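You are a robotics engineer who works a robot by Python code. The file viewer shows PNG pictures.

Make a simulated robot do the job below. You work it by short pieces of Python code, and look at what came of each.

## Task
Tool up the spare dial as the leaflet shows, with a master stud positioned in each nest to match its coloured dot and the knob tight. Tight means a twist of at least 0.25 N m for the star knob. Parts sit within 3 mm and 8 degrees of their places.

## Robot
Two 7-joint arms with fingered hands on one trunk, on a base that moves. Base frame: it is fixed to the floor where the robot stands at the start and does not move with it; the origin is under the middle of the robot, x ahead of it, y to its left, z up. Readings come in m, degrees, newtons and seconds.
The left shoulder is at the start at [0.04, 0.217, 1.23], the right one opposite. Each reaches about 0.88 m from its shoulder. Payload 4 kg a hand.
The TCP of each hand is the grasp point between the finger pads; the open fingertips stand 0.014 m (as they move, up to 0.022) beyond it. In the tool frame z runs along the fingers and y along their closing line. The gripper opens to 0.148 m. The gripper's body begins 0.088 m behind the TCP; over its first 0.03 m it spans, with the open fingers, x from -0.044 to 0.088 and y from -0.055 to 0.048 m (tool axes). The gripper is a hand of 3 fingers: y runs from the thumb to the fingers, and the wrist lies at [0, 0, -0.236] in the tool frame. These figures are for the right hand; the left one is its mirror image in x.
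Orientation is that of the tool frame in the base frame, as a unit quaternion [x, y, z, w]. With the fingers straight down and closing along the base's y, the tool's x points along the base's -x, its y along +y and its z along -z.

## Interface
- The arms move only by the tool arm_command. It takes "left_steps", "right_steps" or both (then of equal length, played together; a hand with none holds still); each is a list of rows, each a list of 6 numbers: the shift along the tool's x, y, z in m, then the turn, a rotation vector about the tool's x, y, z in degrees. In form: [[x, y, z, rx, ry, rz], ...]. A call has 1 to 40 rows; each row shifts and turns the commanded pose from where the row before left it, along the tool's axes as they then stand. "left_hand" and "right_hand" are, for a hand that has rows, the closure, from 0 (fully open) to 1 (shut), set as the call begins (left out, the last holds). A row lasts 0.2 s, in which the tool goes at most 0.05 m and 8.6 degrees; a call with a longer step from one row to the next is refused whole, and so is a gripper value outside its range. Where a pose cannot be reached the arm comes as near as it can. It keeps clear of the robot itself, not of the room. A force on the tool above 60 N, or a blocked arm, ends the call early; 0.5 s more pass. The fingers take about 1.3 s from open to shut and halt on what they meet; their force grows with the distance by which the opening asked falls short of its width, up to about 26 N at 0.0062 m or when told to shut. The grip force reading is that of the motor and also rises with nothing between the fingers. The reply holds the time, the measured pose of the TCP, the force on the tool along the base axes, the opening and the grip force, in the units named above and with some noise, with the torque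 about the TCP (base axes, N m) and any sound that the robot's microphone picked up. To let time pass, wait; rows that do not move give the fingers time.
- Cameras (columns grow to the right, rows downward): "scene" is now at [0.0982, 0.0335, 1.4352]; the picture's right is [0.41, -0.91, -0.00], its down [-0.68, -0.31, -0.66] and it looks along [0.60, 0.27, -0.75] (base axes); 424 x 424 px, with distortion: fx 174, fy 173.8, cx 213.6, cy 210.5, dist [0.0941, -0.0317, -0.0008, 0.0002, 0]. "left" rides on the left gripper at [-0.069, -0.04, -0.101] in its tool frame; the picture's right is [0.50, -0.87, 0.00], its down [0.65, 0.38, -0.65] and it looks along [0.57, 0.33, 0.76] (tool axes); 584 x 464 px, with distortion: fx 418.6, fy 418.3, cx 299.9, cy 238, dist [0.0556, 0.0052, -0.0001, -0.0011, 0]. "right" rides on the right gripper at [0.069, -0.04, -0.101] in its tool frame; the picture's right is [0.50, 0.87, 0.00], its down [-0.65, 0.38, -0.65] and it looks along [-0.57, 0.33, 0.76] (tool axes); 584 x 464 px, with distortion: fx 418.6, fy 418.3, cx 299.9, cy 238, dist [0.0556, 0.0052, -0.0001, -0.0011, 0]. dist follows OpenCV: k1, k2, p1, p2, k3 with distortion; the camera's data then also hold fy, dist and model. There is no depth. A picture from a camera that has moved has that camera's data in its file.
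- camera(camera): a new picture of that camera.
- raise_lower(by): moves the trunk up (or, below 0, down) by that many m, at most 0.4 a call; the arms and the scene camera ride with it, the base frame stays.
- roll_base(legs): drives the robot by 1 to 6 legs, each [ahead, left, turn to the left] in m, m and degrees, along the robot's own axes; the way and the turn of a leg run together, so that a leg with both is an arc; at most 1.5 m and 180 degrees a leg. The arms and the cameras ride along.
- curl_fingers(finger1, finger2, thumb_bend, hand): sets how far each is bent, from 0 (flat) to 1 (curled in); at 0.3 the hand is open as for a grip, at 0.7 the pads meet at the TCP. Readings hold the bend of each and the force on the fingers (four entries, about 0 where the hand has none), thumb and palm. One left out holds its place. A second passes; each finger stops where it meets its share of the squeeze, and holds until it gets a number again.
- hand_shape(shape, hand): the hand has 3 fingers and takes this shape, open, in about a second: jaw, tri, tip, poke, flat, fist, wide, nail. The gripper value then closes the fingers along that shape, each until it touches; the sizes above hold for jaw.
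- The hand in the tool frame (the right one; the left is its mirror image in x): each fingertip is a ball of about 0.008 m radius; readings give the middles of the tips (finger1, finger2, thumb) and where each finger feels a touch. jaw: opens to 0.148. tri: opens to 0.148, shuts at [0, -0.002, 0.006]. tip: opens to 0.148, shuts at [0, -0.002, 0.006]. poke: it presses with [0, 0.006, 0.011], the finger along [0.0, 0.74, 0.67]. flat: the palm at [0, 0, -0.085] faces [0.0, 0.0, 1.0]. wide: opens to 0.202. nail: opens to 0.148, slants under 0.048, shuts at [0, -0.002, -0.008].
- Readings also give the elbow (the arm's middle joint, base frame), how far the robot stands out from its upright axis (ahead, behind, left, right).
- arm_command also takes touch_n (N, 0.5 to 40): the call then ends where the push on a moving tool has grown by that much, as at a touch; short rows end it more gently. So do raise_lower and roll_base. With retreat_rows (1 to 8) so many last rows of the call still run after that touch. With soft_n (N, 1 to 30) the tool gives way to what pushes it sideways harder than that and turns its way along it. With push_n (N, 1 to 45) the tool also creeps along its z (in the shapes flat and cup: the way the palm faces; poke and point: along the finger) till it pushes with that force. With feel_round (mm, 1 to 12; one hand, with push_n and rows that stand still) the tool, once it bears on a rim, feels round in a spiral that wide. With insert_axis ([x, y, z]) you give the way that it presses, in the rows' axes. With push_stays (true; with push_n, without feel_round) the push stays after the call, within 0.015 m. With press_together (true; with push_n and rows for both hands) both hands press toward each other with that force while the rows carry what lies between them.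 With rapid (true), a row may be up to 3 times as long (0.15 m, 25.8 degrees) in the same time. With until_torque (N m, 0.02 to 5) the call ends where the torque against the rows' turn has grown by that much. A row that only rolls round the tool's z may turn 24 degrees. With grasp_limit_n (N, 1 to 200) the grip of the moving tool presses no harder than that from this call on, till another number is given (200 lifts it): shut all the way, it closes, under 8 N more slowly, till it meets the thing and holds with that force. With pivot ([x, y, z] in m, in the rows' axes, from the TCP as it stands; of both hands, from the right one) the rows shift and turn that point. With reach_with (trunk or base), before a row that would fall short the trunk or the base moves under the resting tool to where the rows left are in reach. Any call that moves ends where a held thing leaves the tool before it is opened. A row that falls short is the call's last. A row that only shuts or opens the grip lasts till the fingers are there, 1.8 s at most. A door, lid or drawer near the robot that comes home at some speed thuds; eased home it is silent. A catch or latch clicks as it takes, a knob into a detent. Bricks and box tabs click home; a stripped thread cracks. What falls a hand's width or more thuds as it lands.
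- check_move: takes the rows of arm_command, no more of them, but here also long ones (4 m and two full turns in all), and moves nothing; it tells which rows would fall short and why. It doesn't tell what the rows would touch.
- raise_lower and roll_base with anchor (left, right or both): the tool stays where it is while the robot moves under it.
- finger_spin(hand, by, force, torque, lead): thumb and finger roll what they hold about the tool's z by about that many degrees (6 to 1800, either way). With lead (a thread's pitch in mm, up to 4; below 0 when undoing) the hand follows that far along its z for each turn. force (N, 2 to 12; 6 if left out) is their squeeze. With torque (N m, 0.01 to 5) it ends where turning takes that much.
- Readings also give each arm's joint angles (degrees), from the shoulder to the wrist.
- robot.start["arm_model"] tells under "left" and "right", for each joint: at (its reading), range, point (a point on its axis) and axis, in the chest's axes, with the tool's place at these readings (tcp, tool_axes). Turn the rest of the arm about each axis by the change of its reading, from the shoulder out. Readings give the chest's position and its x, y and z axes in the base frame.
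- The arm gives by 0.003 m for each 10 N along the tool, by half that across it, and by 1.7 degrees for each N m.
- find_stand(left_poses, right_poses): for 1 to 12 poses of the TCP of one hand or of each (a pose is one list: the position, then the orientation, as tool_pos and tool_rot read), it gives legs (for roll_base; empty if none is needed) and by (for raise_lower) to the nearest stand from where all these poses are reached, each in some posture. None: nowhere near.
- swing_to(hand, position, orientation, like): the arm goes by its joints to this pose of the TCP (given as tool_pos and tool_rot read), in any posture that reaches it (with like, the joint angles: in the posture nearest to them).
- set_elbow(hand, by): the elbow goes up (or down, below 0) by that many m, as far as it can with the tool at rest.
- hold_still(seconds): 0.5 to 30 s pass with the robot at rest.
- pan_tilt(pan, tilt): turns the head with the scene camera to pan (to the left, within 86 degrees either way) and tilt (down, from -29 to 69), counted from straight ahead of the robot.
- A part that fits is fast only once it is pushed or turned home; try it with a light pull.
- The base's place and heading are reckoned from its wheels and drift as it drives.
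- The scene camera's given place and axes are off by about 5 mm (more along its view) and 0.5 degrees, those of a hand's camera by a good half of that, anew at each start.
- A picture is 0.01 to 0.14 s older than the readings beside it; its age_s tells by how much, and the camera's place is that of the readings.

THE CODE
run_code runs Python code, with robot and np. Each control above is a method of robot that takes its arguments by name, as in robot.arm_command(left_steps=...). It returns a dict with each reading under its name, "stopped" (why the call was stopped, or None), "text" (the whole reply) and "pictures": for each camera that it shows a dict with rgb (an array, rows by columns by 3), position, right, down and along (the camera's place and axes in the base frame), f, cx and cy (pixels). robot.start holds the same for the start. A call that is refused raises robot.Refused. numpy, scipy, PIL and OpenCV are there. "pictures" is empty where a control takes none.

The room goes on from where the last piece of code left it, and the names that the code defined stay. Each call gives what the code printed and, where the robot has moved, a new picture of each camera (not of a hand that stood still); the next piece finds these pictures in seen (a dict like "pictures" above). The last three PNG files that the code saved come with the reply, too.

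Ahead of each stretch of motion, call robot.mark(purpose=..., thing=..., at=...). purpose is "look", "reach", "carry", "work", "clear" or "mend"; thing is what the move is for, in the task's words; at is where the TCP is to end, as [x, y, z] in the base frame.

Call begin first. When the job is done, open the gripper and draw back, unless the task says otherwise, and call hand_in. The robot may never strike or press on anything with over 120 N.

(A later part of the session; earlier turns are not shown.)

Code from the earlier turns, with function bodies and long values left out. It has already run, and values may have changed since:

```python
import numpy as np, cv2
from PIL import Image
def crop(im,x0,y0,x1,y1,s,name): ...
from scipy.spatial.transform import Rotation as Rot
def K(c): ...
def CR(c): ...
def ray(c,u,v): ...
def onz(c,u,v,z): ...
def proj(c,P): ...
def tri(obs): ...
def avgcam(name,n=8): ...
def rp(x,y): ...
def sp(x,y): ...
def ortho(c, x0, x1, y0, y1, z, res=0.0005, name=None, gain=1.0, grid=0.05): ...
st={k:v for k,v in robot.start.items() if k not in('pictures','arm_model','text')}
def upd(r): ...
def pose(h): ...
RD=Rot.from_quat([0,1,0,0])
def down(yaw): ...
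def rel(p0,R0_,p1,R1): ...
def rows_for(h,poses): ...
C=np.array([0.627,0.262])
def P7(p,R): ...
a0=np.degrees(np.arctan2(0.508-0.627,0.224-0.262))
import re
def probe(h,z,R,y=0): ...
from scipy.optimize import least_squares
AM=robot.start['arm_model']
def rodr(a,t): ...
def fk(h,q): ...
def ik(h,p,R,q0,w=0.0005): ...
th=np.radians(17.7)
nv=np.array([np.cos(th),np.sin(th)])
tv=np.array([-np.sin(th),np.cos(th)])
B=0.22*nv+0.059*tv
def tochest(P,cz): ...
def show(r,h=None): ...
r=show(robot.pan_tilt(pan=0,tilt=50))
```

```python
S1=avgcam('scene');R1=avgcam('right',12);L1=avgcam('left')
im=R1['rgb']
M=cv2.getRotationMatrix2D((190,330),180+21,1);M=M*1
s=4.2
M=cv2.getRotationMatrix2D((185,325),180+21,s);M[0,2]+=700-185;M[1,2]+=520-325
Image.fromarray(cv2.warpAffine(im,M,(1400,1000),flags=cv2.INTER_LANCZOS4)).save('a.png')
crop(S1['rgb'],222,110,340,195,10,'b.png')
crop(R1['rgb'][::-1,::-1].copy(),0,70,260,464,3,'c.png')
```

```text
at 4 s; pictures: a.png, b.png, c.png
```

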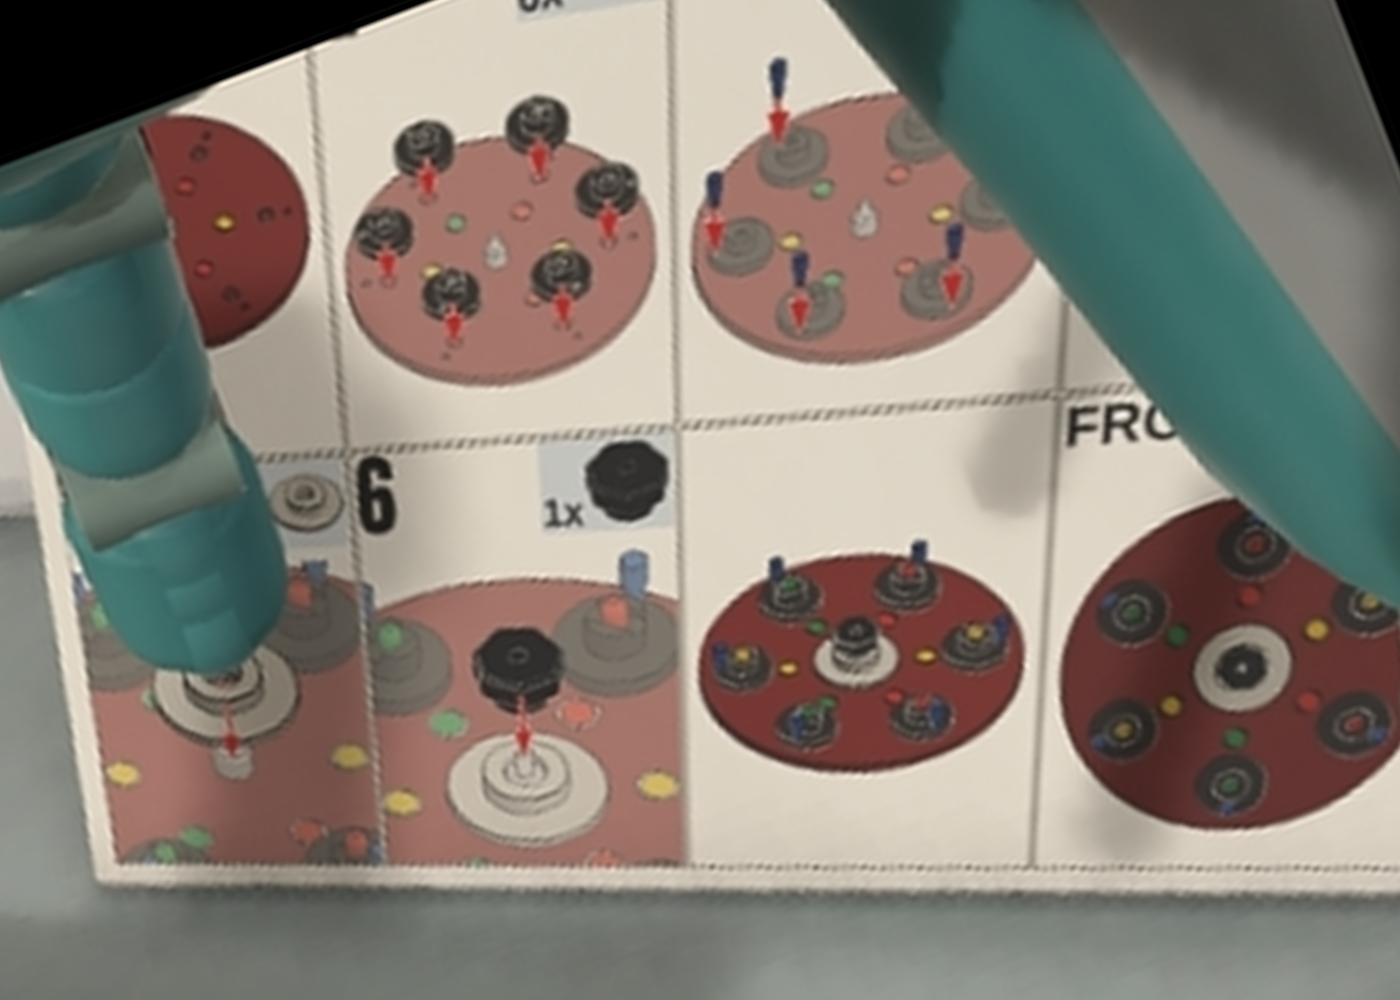

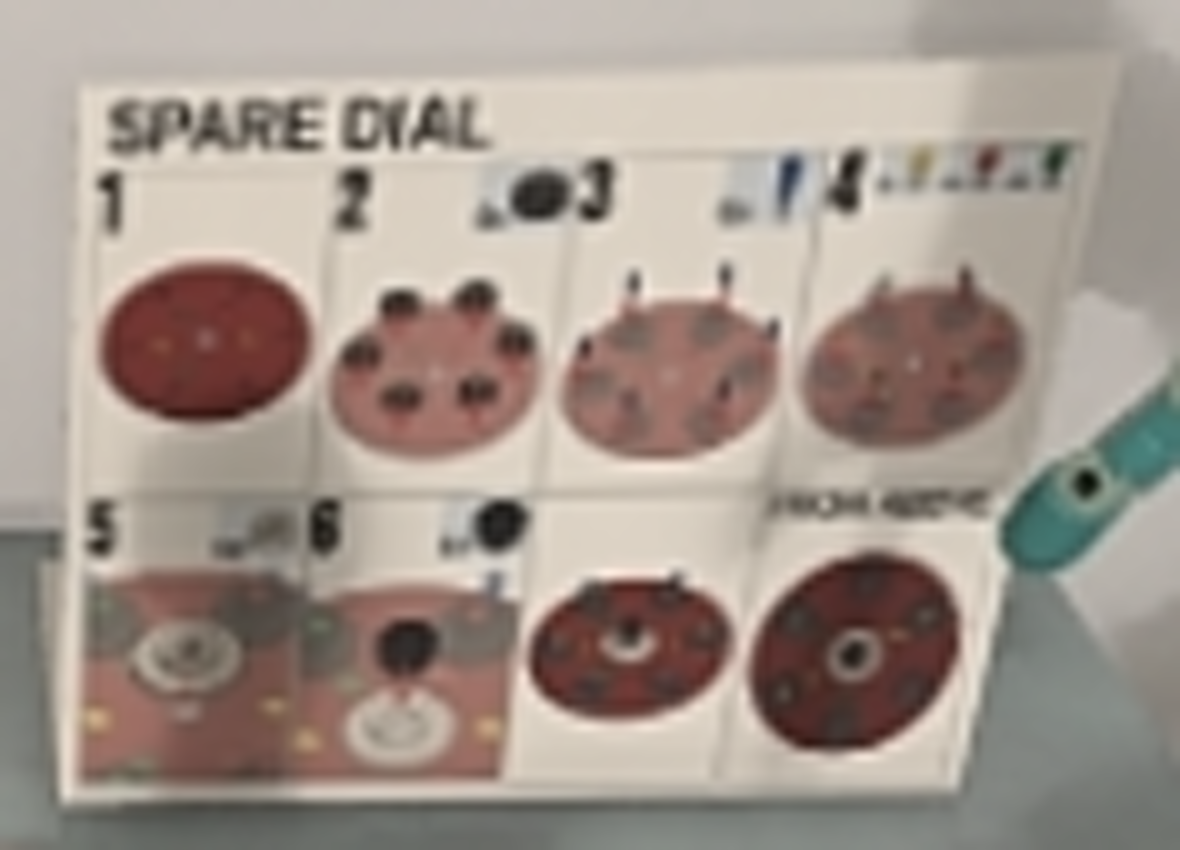

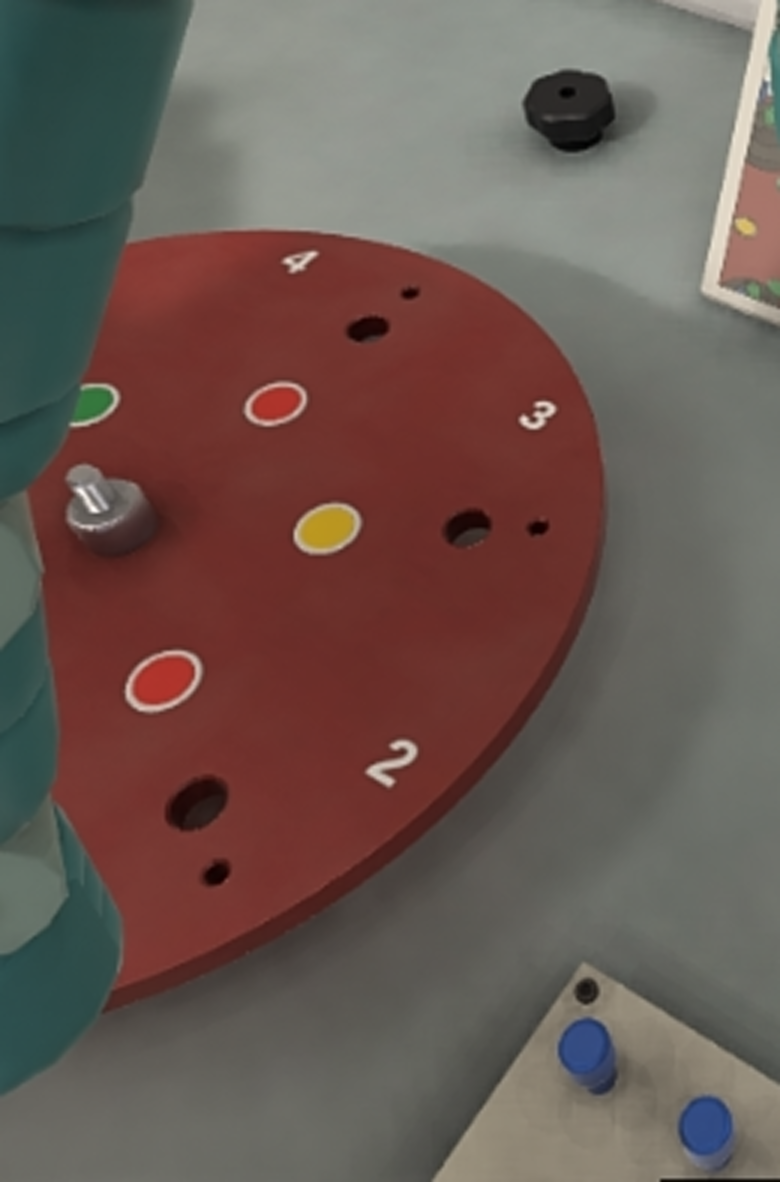

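```python
TH=17.8;B=np.array([0.1866,0.1214]);th=np.radians(TH);nv=np.array([np.cos(th),np.sin(th)]);tv=np.array([-np.sin(th),np.cos(th)])
def W(a,l,z): return np.array([*(B+a*nv+l*tv),z])
def toW(P): d=np.array(P[:2])-B;return np.array([d@nv,d@tv,P[2]])
def rp(x,y): return (583-(x/3-0.33),463-(70+y/3-0.33))
crop(S1['rgb'],160,165,290,285,8,'a.png')
ortho(S1,0.3,0.7,0.35,0.75,0.875,0.0005,'b.png',gain=1.6)
ortho(S1,0.4,0.85,0.05,0.5,0.905,0.0005,'c.png')
for k,uv in {'h2':(197,803),'p2':(216,873),'h3':(467,528),'p3':(538,527),'h4':(368,328),'p4':(410,293),'d2':(164,681),'d3':(327,528),'d4':(275,403)}.items():
    print(k,onz(R1,*rp(*uv),0.905))
```

```text
h2 [0.6001 0.1421 0.905 ]
p2 [0.5953 0.1175 0.905 ]
h3 [0.7127 0.1799 0.905 ]
p3 [0.7315 0.1635 0.905 ]
h4 [0.7369 0.2971 0.905 ]
p4 [0.7602 0.3049 0.905 ]
d2 [0.6097 0.1897 0.905 ]
d3 [0.6763 0.2128 0.905 ]
d4 [0.6902 0.2822 0.905 ]
at 4 s; pictures: a.png, b.png, c.png
```

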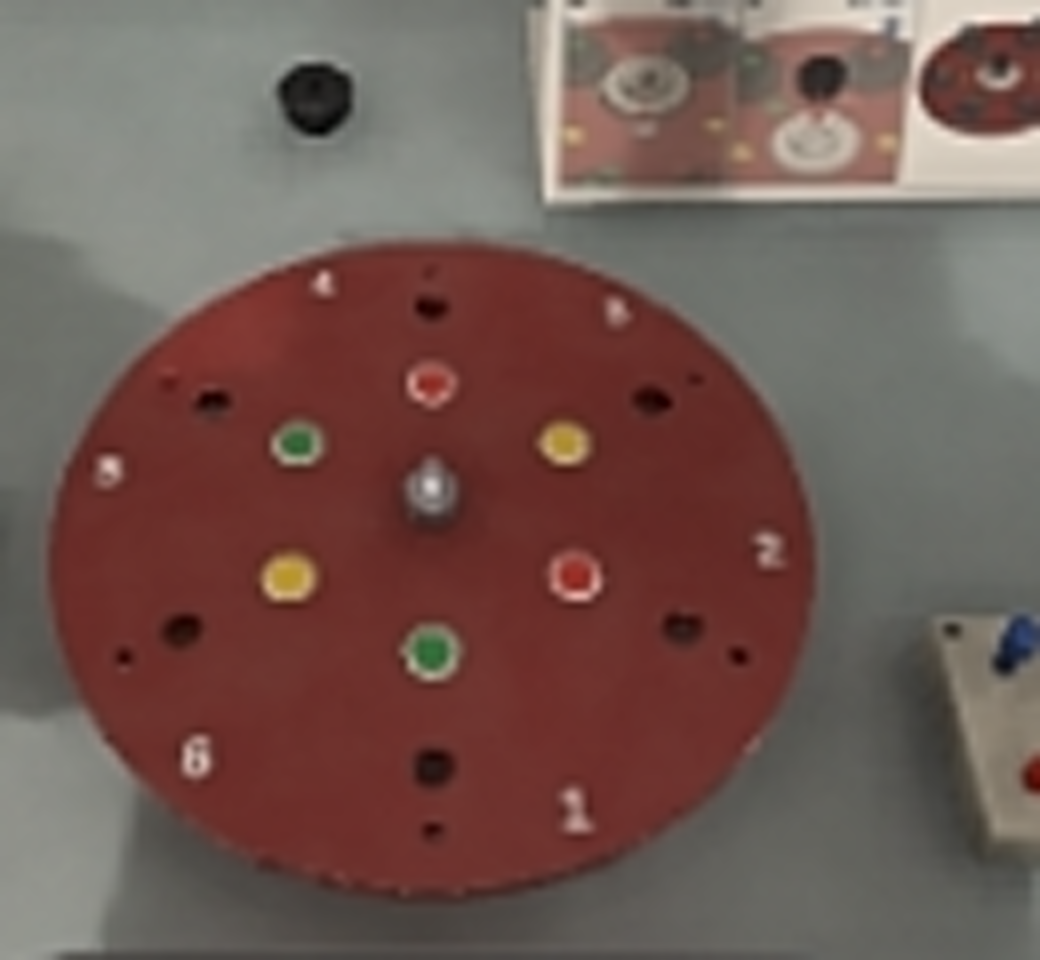

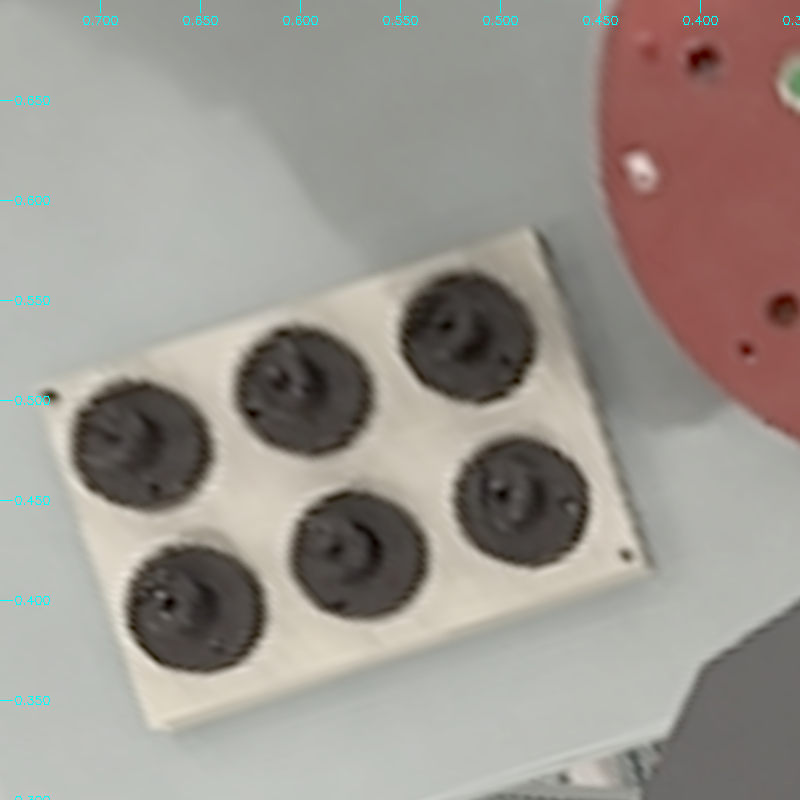

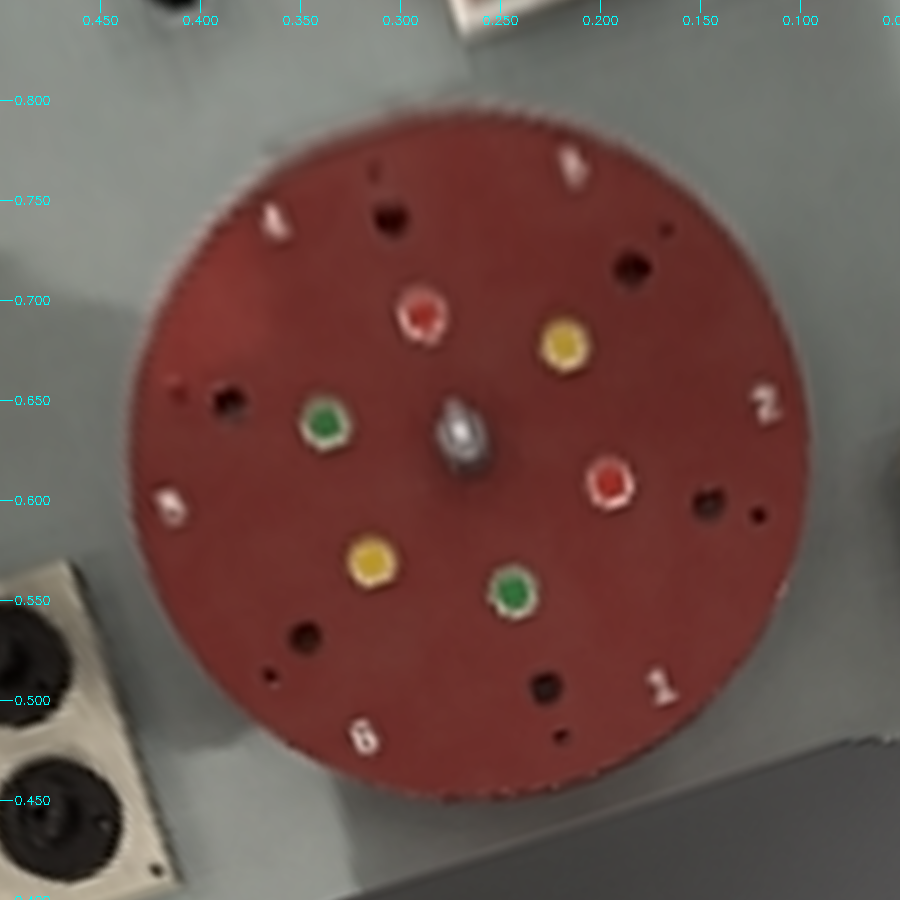

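```python
def chestT():
    return np.array(st['chest position']),Rot.from_matrix(np.array(st['chest axes']).T)
def ikw(h,p,R,q0,w=0.0005):
    c,Rc=chestT();return ik(h,Rc.inv().apply(np.array(p)-c),Rc.inv()*R,np.array(q0,float),w)
def u2(a): return np.array([np.cos(np.radians(a)),np.sin(np.radians(a))])
DC=np.array([0.6222,0.2630]);SA={i+1:197.8+60*i for i in range(6)}
nest={'A':(0.396,0.652,212),'B':(0.423,0.571,160),'C':(0.450,0.489,265),'D':(0.478,0.679,198),'E':(0.505,0.598,115),'F':(0.532,0.516,236)}
for flip in [0,1]:
  q0=[90,50,-100,105,-118,100,0] if not flip else [90,50,-100,105,0,-100,0]
  print('flip',flip)
  for k,(x,y,a) in nest.items():
    q,e=ikw('left',[x,y,0.90],down(30+38),q0);print(k,a,q.round(0),round(e,3))
  for k,a in SA.items():
    q,e=ikw('left',[*(DC+0.122*u2(a)),0.94],down(30+38),q0);print(k,a%360,q.round(0),round(e,3))
q,e=ikw('left',[*(DC+0.122*u2(a)),0.94],down(30+38+20),[90,50,-100,105,-118,100,0]);print(q.round(0))
```

```text
flip 0
A 212 [  87.   80. -105.  115. -124.   88.  -30.] 0.0
B 160 [  87.   71. -105.  123. -128.   90.  -12.] 0.0
C 265 [  85.   59. -104.  128. -131.   93.    4.] 0.0
D 198 [  88.   68. -105.   97. -118.   88.  -36.] 0.0
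E 115 [  87.   61. -104.  105. -122.   89.  -21.] 0.0
F 236 [  86.   51. -103.  110. -125.   91.   -8.] 0.0
1 197.8 [  85.   13.  -95.  122. -131.  106.   35.] 0.0
2 257.8 [  86.   -2.  -95.   94. -126.  103.   25.] 0.0
3 317.8 [  88.   -7.  -98.   63. -118.   99.   -0.] 0.0
4 17.80000000000001 [  88.    4.  -99.   61. -117.   98.  -13.] 0.0
5 77.80000000000001 [  89.   25.  -99.   91. -120.   97.   -3.] 0.0
6 137.8 [  92.   31. -103.  120. -123.   94.   22.] 0.0
flip 1
A 212 [  81.   80.  -98.  115.  108.  -90. -158.] 0.0
B 160 [  82.   71. -100.  123.  106.  -92. -139.] 0.0
C 265 [  89.   58. -109.  128.  103.  -89. -122.] 0.0
D 198 [  83.   68.  -98.   97.  113.  -91. -164.] 0.0
E 115 [  88.   61. -105.  105.  110.  -88. -149.] 0.0
F 236 [  91.   50. -110.  110.  109.  -86. -135.] 0.0
1 197.8 [  88.   13.  -99.  122.  114. -100.  -80.] 0.0
2 257.8 [  97.   -5. -108.   94.  120.  -84.  -99.] 0.0
3 317.8 [  90.   -7. -101.   63.  124.  -96. -121.] 0.0
4 17.80000000000001 [  93.    3. -109.   61.  129.  -90. -137.] 0.0
5 77.80000000000001 [  98.   22. -113.   91.  122.  -83. -131.] 0.0
6 137.8 [  95.   30. -107.  120.  113.  -90. -103.] 0.0
[  92.   30. -104.  120. -123.   94.   42.]
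at 4 s; pictures: none, as the robot has not moved
```

```python
def Rl(phi): return down(phi+30)   # left hand: camera sits at azimuth phi from the tool axis
def Rr(phi): return down(phi-210)  # right hand
print(Rr(0).apply([0.069,-0.04,-0.101]),Rl(0).apply([-0.069,-0.04,-0.101]))
Pt=np.array([0.396,0.652,1.03])
q1,e=ikw('left',Pt,Rl(167),[90,70,-100,110,-120,100,100]);print(q1.round(0),e)
qa=np.array(st['left_joint angles']);c,Rc=chestT()
for s in np.linspace(0,1,11):
    p,R,el=fk('left',qa+(q1-qa)*s);print(round(s,1),toW(c+Rc.apply(p)).round(3),Rc.apply(R[:,2]).round(2),toW(c+Rc.apply(el)).round(2))
```

```text
[0.0798 0.0001 0.101 ] [ 0.0798 -0.0001  0.101 ]
[ 102.   82.  -96.  117. -124.  116.   86.] 1.1613336787328347e-07
0.0 [0.328 0.471 1.205] [ 0. -0. -1.] [0.05 0.51 1.45]
0.1 [0.302 0.501 1.186] [ 0.03 -0.02 -1.  ] [0.02 0.53 1.42]
0.2 [0.282 0.52  1.159] [ 0.05 -0.06 -1.  ] [-0.    0.54  1.39]
0.3 [0.271 0.526 1.129] [ 0.06 -0.1  -0.99] [-0.02  0.56  1.35]
0.4 [0.269 0.524 1.098] [ 0.07 -0.14 -0.99] [-0.02  0.57  1.32]
0.5 [0.274 0.513 1.07 ] [ 0.07 -0.17 -0.98] [-0.01  0.58  1.29]
0.6 [0.287 0.499 1.048] [ 0.06 -0.19 -0.98] [0.01 0.58 1.26]
0.7 [0.303 0.481 1.032] [ 0.05 -0.18 -0.98] [0.03 0.58 1.24]
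0.8 [0.322 0.465 1.024] [ 0.03 -0.15 -0.99] [0.06 0.58 1.23]
0.9 [0.342 0.451 1.023] [ 0.01 -0.09 -1.  ] [0.09 0.58 1.23]
1.0 [0.362 0.441 1.03 ] [ 0. -0. -1.] [0.12 0.57 1.24]
at 4 s; pictures: none, as the robot has not moved
```

```python
robot.mark(purpose='reach',thing='first nest',at=[float(x) for x in Pt])
r=show(robot.swing_to(hand='left',position=[float(x) for x in Pt],orientation=[float(x) for x in Rl(167).as_quat()],like=[float(x) for x in q1]),'left')
print(r['left_elbow'],r['chest position'])
```

```text
t 9.7 stopped None
left p [0.3959 0.652  1.0303] yaw/tilt [-163.1    0.1   -0.2] F [0.1, 0.6, 0.2] M [0.0, 0.04, 0.0] gap 0.1479 gf 0.0 ff [0.0, 0.0, 0.0, 0.0, 0.0, 0.0] q [96.4, 82.1, -89.6, 117.6, -125.5, 117.3, 85.2]
[0.1197, 0.7023, 1.2384] [0.1893, 0.1242, 1.2287]
at 10 s; pictures: scene, left
```

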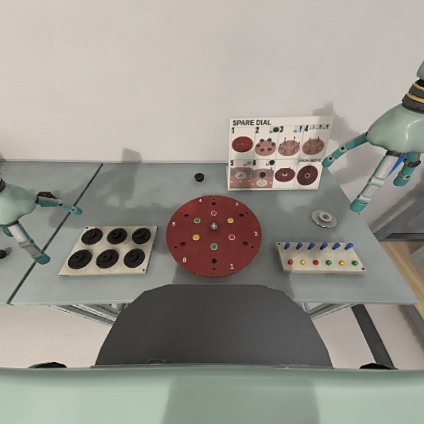

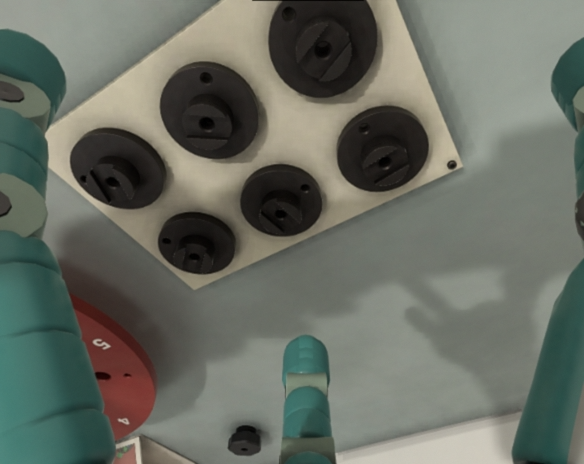

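```python
def tcam(h,n=8):
    # averaged hand picture with averaged tool pose
    rs=[robot.camera(camera=h) for i in range(n)]
    cs=[r['pictures'][h] for r in rs]
    c=dict(cs[-1]); c['rgbf']=np.mean([x['rgb'].astype(np.float32) for x in cs],0);c['rgb']=c['rgbf'].round().astype(np.uint8)
    for k in ['position','right','down','along']: c[k]=np.mean([x[k] for x in cs],0)
    c['last']={k:v for k,v in rs[-1].items() if k!='pictures'}
    return c
L2=tcam('left',12);print(L2['last'])
cs=[robot.camera(camera='left')['pictures']['left'] for i in range(4)]
for c in cs: print(c['position'],c['right'],c['along'])
def gam(im,g): return (255*(np.clip(im,0,255)/255.)**(1/g)).astype(np.uint8)
crop(gam(L2['rgbf'],1.8),60,0,460,300,3.5,'a.png')
crop(gam(L2['rgbf']*2.5,1.0),150,0,390,170,6,'b.png')
```

```text
{'stopped': None, 'text': 'taken', 'taken': ''}
[0.3184 0.6698 1.1308] [ 0.2273  0.9738 -0.0022] [ 0.6363 -0.1502 -0.7567]
[0.3184 0.6698 1.1308] [ 0.2273  0.9738 -0.0022] [ 0.6363 -0.1502 -0.7567]
[0.3184 0.6698 1.1308] [ 0.2273  0.9738 -0.0022] [ 0.6363 -0.1502 -0.7567]
[0.3184 0.6698 1.1308] [ 0.2273  0.9738 -0.0022] [ 0.6363 -0.1502 -0.7567]
at 10 s; pictures: a.png, b.png
```

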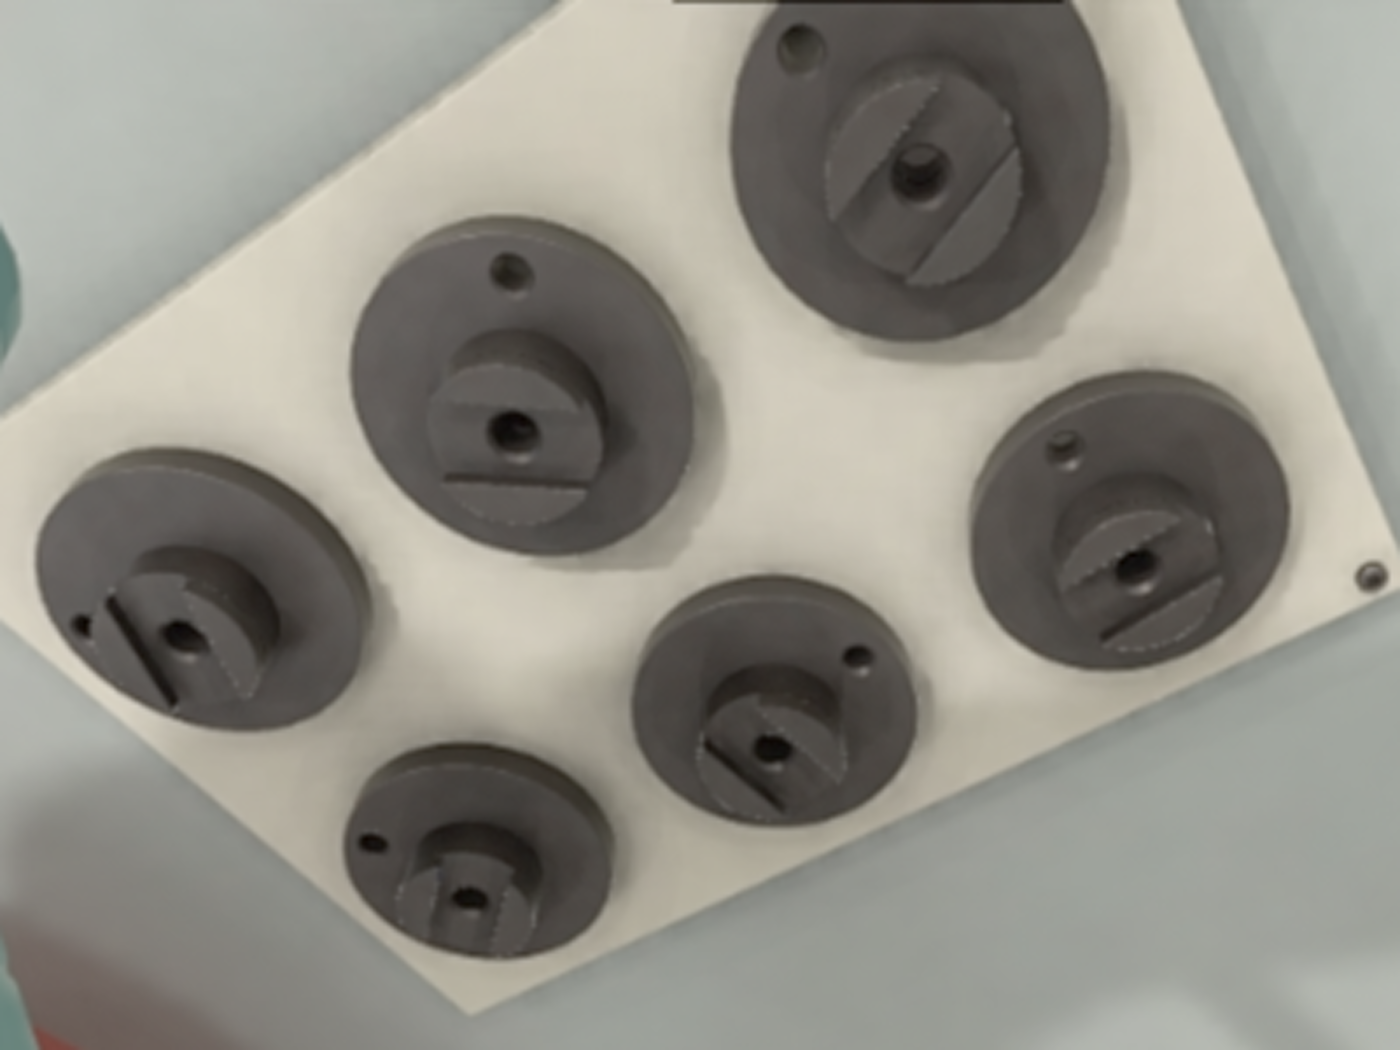

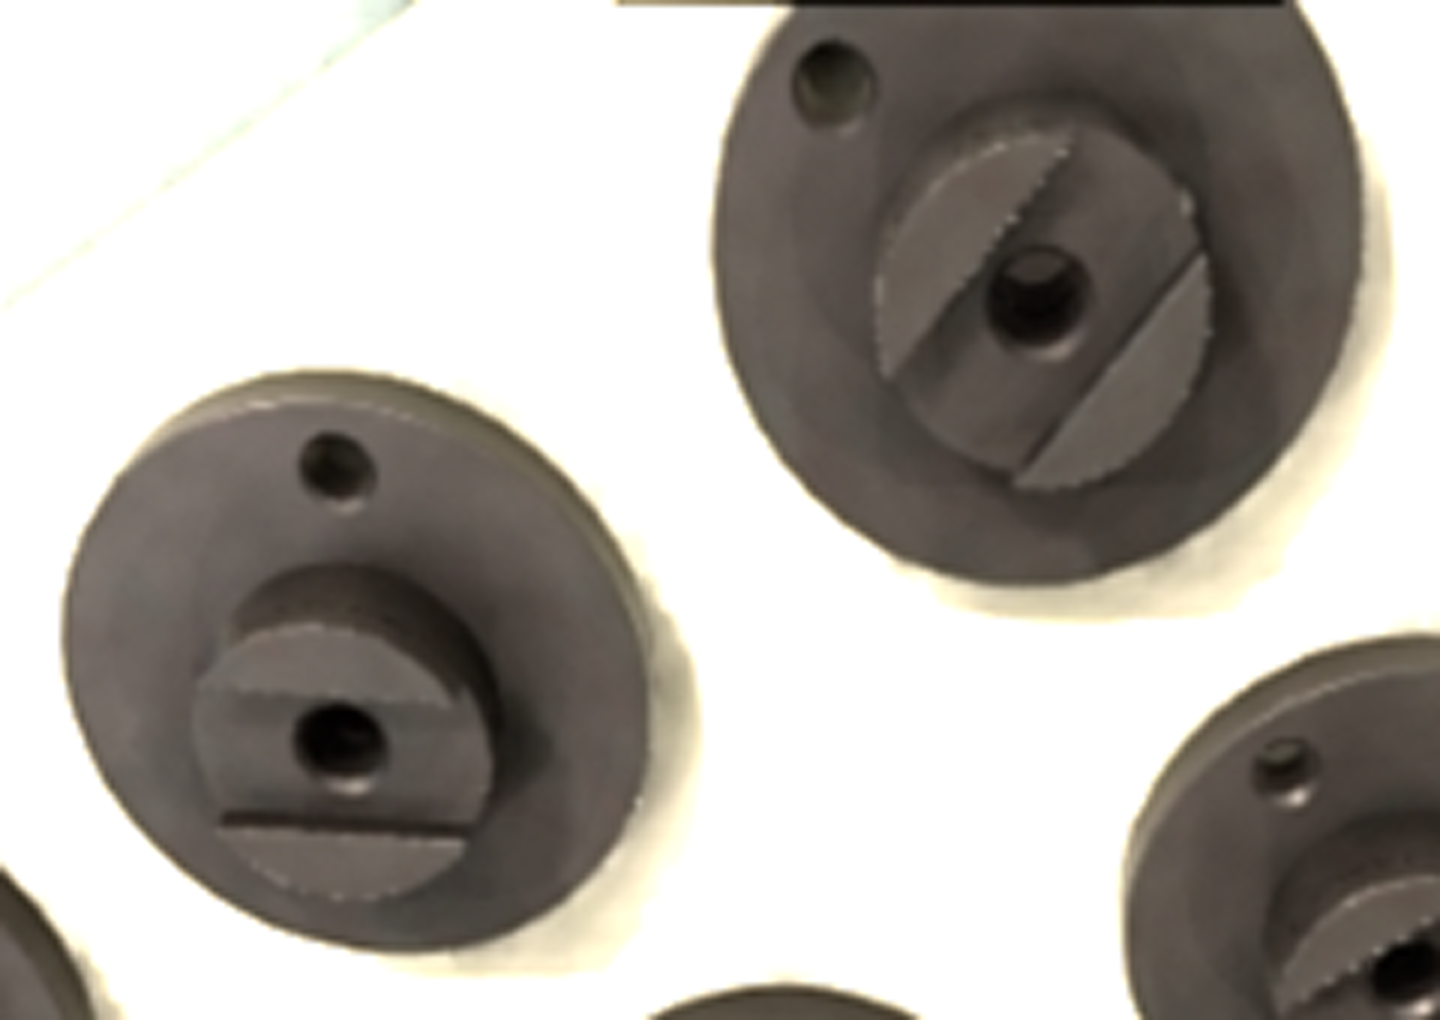

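```python
from scipy.ndimage import map_coordinates, gaussian_filter
def fproj(c,P):
    P=np.atleast_2d(P);q=(P-np.asarray(c['position']))@CR(c)
    xn=q[:,0]/q[:,2];yn=q[:,1]/q[:,2];r2=xn*xn+yn*yn;k1,k2,p1,p2,k3=c['dist'];f=1+k1*r2+k2*r2*r2
    return np.stack([c['f']*(xn*f+2*p1*xn*yn+p2*(r2+2*xn*xn))+c['cx'],c['fy']*(yn*f+p1*(r2+2*yn*yn)+2*p2*xn*yn)+c['cy']],1)
def circ(x,y,z,r,ang): a=np.radians(ang);return np.stack([x+r*np.cos(a),y+r*np.sin(a),np.full(len(a),z)],1)
def gray(c):
    if 'g' not in c: c['g']=np.asarray(c.get('rgbf',c['rgb']),float).mean(2)
    return c['g']
def edges(g,uv,nrm,pol,win=3,minc=2.0):
    # search along the normal for the strongest edge of that polarity (+1: brighter along +normal)
    s=np.arange(-win-1,win+1.01,0.25)
    X=uv[:,0,None]+nrm[:,0,None]*s;Y=uv[:,1,None]+nrm[:,1,None]*s
    I=map_coordinates(g,[Y,X],order=3,mode='nearest',prefilter=False)
    D=(I[:,4:]-I[:,:-4]);sc=s[2:-2]
    D=np.abs(D) if pol==0 else D*pol
    i=np.argmax(D[:,2:-2],1)+2;n=np.arange(len(uv))
    a,b,c_=D[n,i-1],D[n,i],D[n,i+1];den=a-2*b+c_
    off=np.where(den<-1e-9,0.5*(a-c_)/np.minimum(den,-1e-9),0)
    d=sc[i]+0.25*np.clip(off,-1,1)
    ok=(b>minc)&(i>2)&(i<D.shape[1]-3)&(X.min(1)>1)&(X.max(1)<g.shape[1]-2)&(Y.min(1)>3)&(Y.max(1)<g.shape[0]-2)
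    return uv+nrm*d[:,None],ok,b
def cnorm(c,x,y,z,r,ang):
    uv=fproj(c,circ(x,y,z,r,ang));t=fproj(c,circ(x,y,z,r,ang+0.5))-uv;t/=np.linalg.norm(t,axis=1)[:,None]
    n=np.stack([t[:,1],-t[:,0]],1);o=fproj(c,circ(x,y,z,r*1.02,ang))-uv
    n*=np.sign((n*o).sum(1))[:,None];return uv,n
def overlay(c,curves,box,s,name,g=1.8,pts=None):
    x0,y0,x1,y1=box;im=cv2.resize(gam(np.asarray(c.get('rgbf',c['rgb']),float)[y0:y1,x0:x1],g),None,fx=s,fy=s,interpolation=cv2.INTER_CUBIC)
    for P in curves:
        uv=(fproj(c,P)-[x0,y0]+0.5)*s-0.5
        for p in uv:
            if np.all(np.abs(p)<5000): cv2.circle(im,(int(round(p[0]*16)),int(round(p[1]*16))),14,(0,255,0),-1,cv2.LINE_AA,4)
    if pts is not None:
        for p in (np.array(pts)-[x0,y0]+0.5)*s-0.5: cv2.circle(im,(int(round(p[0]*16)),int(round(p[1]*16))),14,(255,0,0),-1,cv2.LINE_AA,4)
    if name: Image.fromarray(im).save(name)
    return im
def cp(x,y): return (60+(x+.5)/3.5-.5,(y+.5)/3.5-.5)
ch={'A':(920,176),'B':(513,433),'C':(185,637),'D':(1137,568),'E':(772,749),'F':(470,900)}
ph={'A':(801,49),'B':(511,274),'C':(85,627),'D':(1064,448),'E':(858,658),'F':(373,844)}
def f(x):
    zf,zs=x[:2];res=[]
    for k in ch:
        res.append(np.linalg.norm((onz(L2,*cp(*ch[k]),zs)-onz(L2,*cp(*ph[k]),zf))[:2])-0.025)
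    Ps={k:onz(L2,*cp(*ch[k]),zs) for k in ch}
    for a,b in ['AB','BC','DE','EF','AD','BE','CF']: res.append(np.linalg.norm(Ps[a]-Ps[b])-0.085)
    return np.array(res)*1000
s=least_squares(f,[0.877,0.89]);print(s.x,s.fun.round(2))
zf,zs=s.x
for k in ch:
    a=onz(L2,*cp(*ch[k]),zs);b=onz(L2,*cp(*ph[k]),zf);nest[k]=(a[0],a[1],np.degrees(np.arctan2(b[1]-a[1],b[0]-a[0]))%360);print(k,np.round(nest[k],4))
AN=np.arange(0,360,6.)
def nestcurves(x,y,a,zf,T=0.008,hs=0.014,hb=0.017,R=0.033,rb=0.015):
    px,py=np.array([x,y])+0.025*u2(a)
    return [circ(x,y,zf,R,AN),circ(x,y,zf-T,R,AN),circ(x,y,zf+hb,rb,AN),circ(x,y,zf+hs,0.0048,AN[::3]),circ(px,py,zf,0.0043,AN[::3])]
overlay(L2,sum([nestcurves(*nest[k],zf,hs=zs-zf,hb=zs-zf+0.003) for k in nest],[]),(60,0,460,300),3.5,'a.png');
```

```text
[0.8697 0.8797] [-0.16 -0.11  0.14  0.29 -0.02 -0.26  0.01 -0.46  0.17  0.01 -0.05  0.05  0.28]
A [  0.3953   0.6645 217.3166]
B [  0.422    0.5838 162.7076]
C [  0.4489   0.5036 266.6921]
D [  0.4757   0.6918 203.7082]
E [  0.5025   0.611  119.1573]
F [  0.5298   0.5305 236.1764]
at 10 s; pictures: a.png
```

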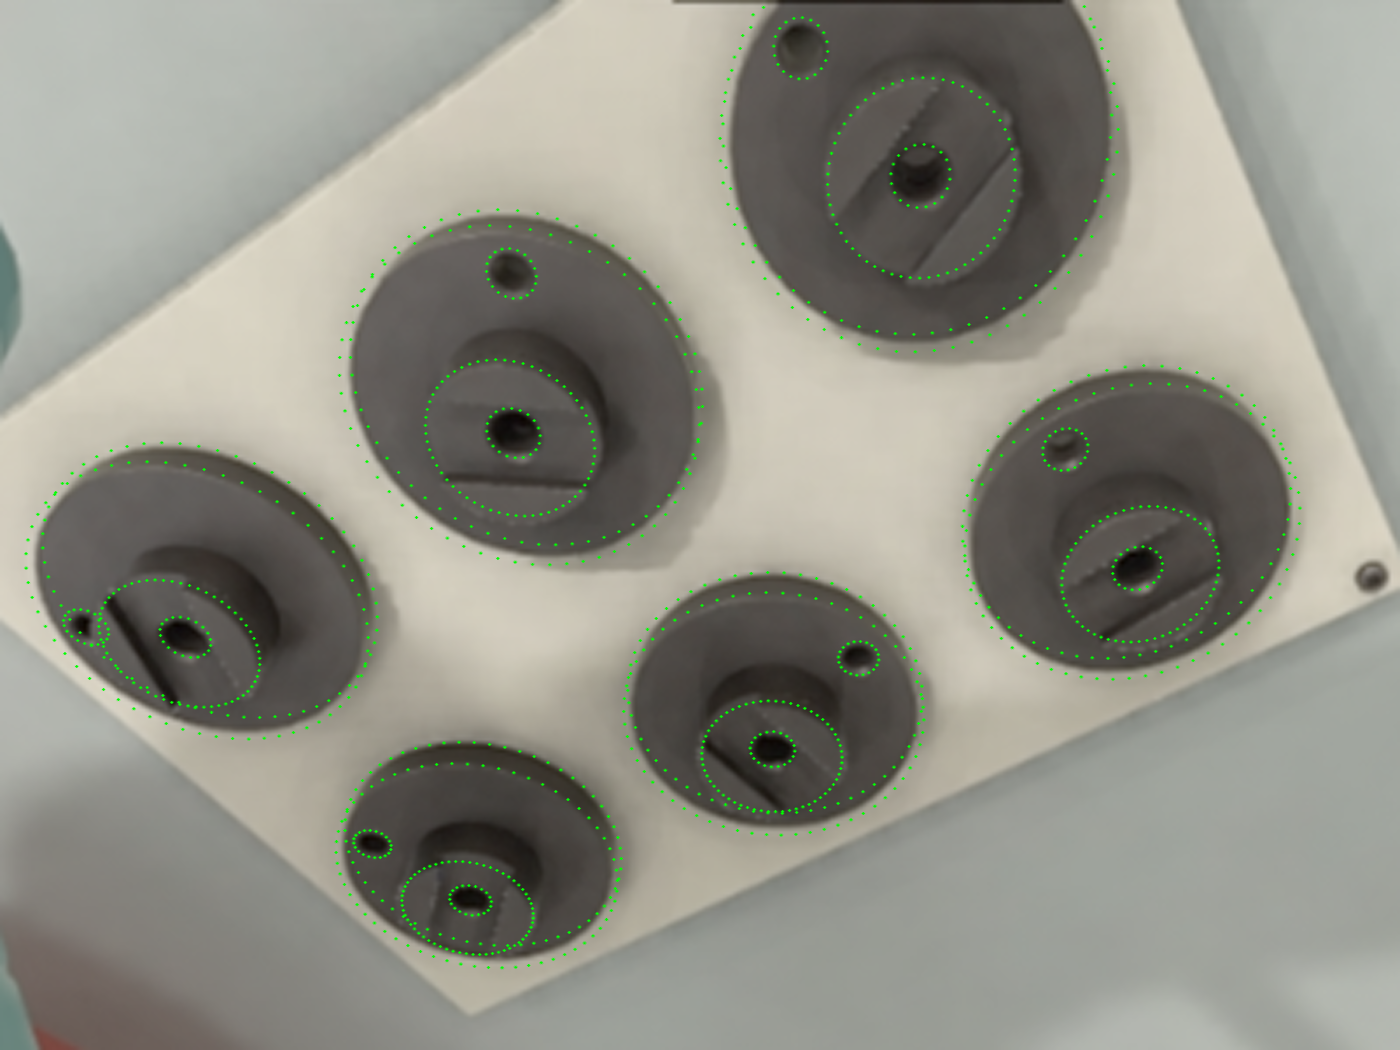

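```python
from scipy.spatial.transform import Slerp
def Rh(h,phi): return Rl(phi) if h=='left' else Rr(phi)
def curphi(h):
    p,R=pose(h);v=R.apply([-0.069 if h=='left' else 0.069,-0.04,0]);return np.degrees(np.arctan2(v[1],v[0]))
def chaikin(P,rad):
    # round the corners of a polyline
    P=[np.array(p,float) for p in P];out=[P[0]]
    for i in range(1,len(P)-1):
        a,b,c=P[i-1],P[i],P[i+1];la,lc=np.linalg.norm(b-a),np.linalg.norm(c-b)
        if la<1e-6 or lc<1e-6: continue
        ra=min(rad,la*(0.5 if i>1 else 0.6));rc=min(rad,lc*(0.5 if i<len(P)-2 else 0.6))
        p0=b+(a-b)/la*ra;p2=b+(c-b)/lc*rc
        for t in np.linspace(0,1,12): out.append((1-t)**2*p0+2*t*(1-t)*b+t*t*p2)
    out.append(P[-1]);return np.array(out)
def plan(h,wps,R1=None,dphi=None,vmax=0.04,wmax=8.3,rad=0.04,rot=(0,1),vend=0.3):
    p0,R0_=pose(h);P=chaikin([p0]+list(wps),rad)
    L=np.r_[0,np.cumsum(np.linalg.norm(np.diff(P,axis=0),axis=1))];Lt=max(L[-1],1e-9)
    if R1 is None: R1=R0_
    if dphi is None: 
        rv=(R1*R0_.inv()).as_rotvec(degrees=True);dphi=0.;rest=rv
    else: rest=(R1*(Rot.from_euler('z',dphi,degrees=True)*R0_).inv()).as_rotvec(degrees=True)
    def at(s):
        p=np.array([np.interp(s*Lt,L,P[:,i]) for i in range(3)]);w=np.clip((s-rot[0])/(rot[1]-rot[0]),0,1)
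        return p,Rot.from_rotvec(rest*w,degrees=True)*Rot.from_euler('z',dphi*w,degrees=True)*R0_
    ang=abs(dphi)+np.linalg.norm(rest)
    S=np.linspace(0,1,401);w=np.clip((S-rot[0])/(rot[1]-rot[0]),0,1)
    cost=np.r_[0,np.cumsum(np.maximum(np.diff(S)*Lt/vmax,np.diff(w)*ang/wmax))];T=cost[-1]
    n=1
    while True:
        v=np.minimum(1,np.minimum(0.45+0.45*np.arange(n),vend+0.4*np.arange(n)[::-1]))
        if v.sum()>=T: break
        n+=1
    cs=np.cumsum(v)/v.sum()*T
    return [at(np.interp(x,cost,S)) for x in cs]
def clos(gap): return float(np.clip(1-gap/0.148,0,1))
def run(h,poses,gap=None,closure=None,extra=0,quiet=False,**kw):
    rows=rows_for(h,poses)+[[0.]*6]*extra
    if gap is not None: closure=clos(gap)
    r=None
    for i in range(0,len(rows),40):
        a={h+'_steps':rows[i:i+40]}
        if closure is not None and i==0: a[h+'_hand']=closure
        r=robot.arm_command(**a,**kw);upd(r)
        if r['stopped']: break
    if not quiet: show(r,h)
    return r
def mark(pu,th_,at): robot.mark(purpose=pu,thing=th_,at=[round(float(x),4) for x in at])
Pt=np.array([0.3955,0.663,0.93])
mark('reach','first nest',[0.3955,0.663,0.89])
r=run('left',plan('left',[Pt],Rl(172),vmax=0.025),gap=0.06)
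print(r['left_fingertips'])
L3=tcam('left',12)
```

```text
t 11.6 stopped None
left p [0.395  0.6637 0.9277] yaw/tilt [-157.9    0.3    0.2] F [-0.2, -0.3, -0.8] M [-0.04, -0.01, 0.0] gap 0.0613 gf 10.1 ff [0.1, 0.0, 0.0, 0.0, 0.0, 0.0] q [81.7, 81.7, -93.1, 114.9, -125.4, 96.3, 98.6]
  + left joints allow a turn about the tool's z of : [270.0, -70.0]
[[-0.0292, 0.0168, 0.0047], [0.029, 0.0168, 0.005], [-0.0002, -0.0415, 0.0053]]
at 12 s; pictures: scene, left
```

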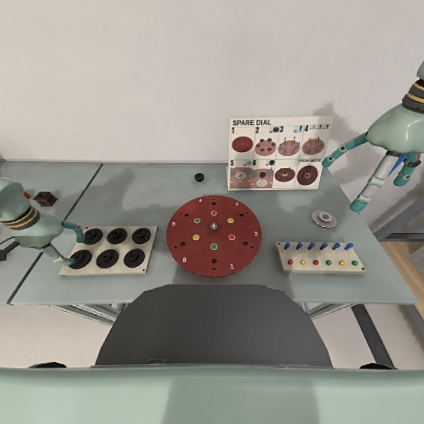

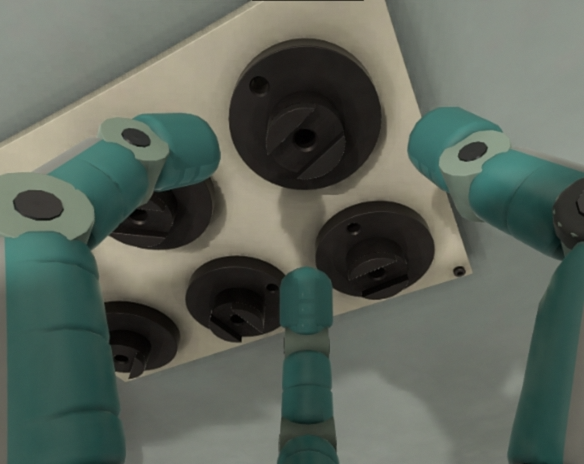

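```python
print(robot.check_move(left_steps=[[0,0,0,0,0,0]])['text'])
print(st['left_bend'],pose('left')[0],L3['position'],pose('left')[1].inv().apply(L3['position']-pose('left')[0]))
crop(gam(L3['rgbf']*2.5,1.0),210,25,410,205,6,'b.png')
crop(gam(L3['rgbf'],1.8),100,180,480,400,3.5,'a.png')
```

```text
every row is in reach
left fingertips at the last pose, as now bent (base frame): [[0.375, 0.637, 0.925], [0.429, 0.659, 0.925], [0.38, 0.702, 0.925]]
[0.56, 0.56, 0.52] [0.395  0.6637 0.9277] [0.3165 0.6742 1.0304] [-0.0691 -0.0398 -0.1023]
at 12 s; pictures: scene, b.png, a.png
```

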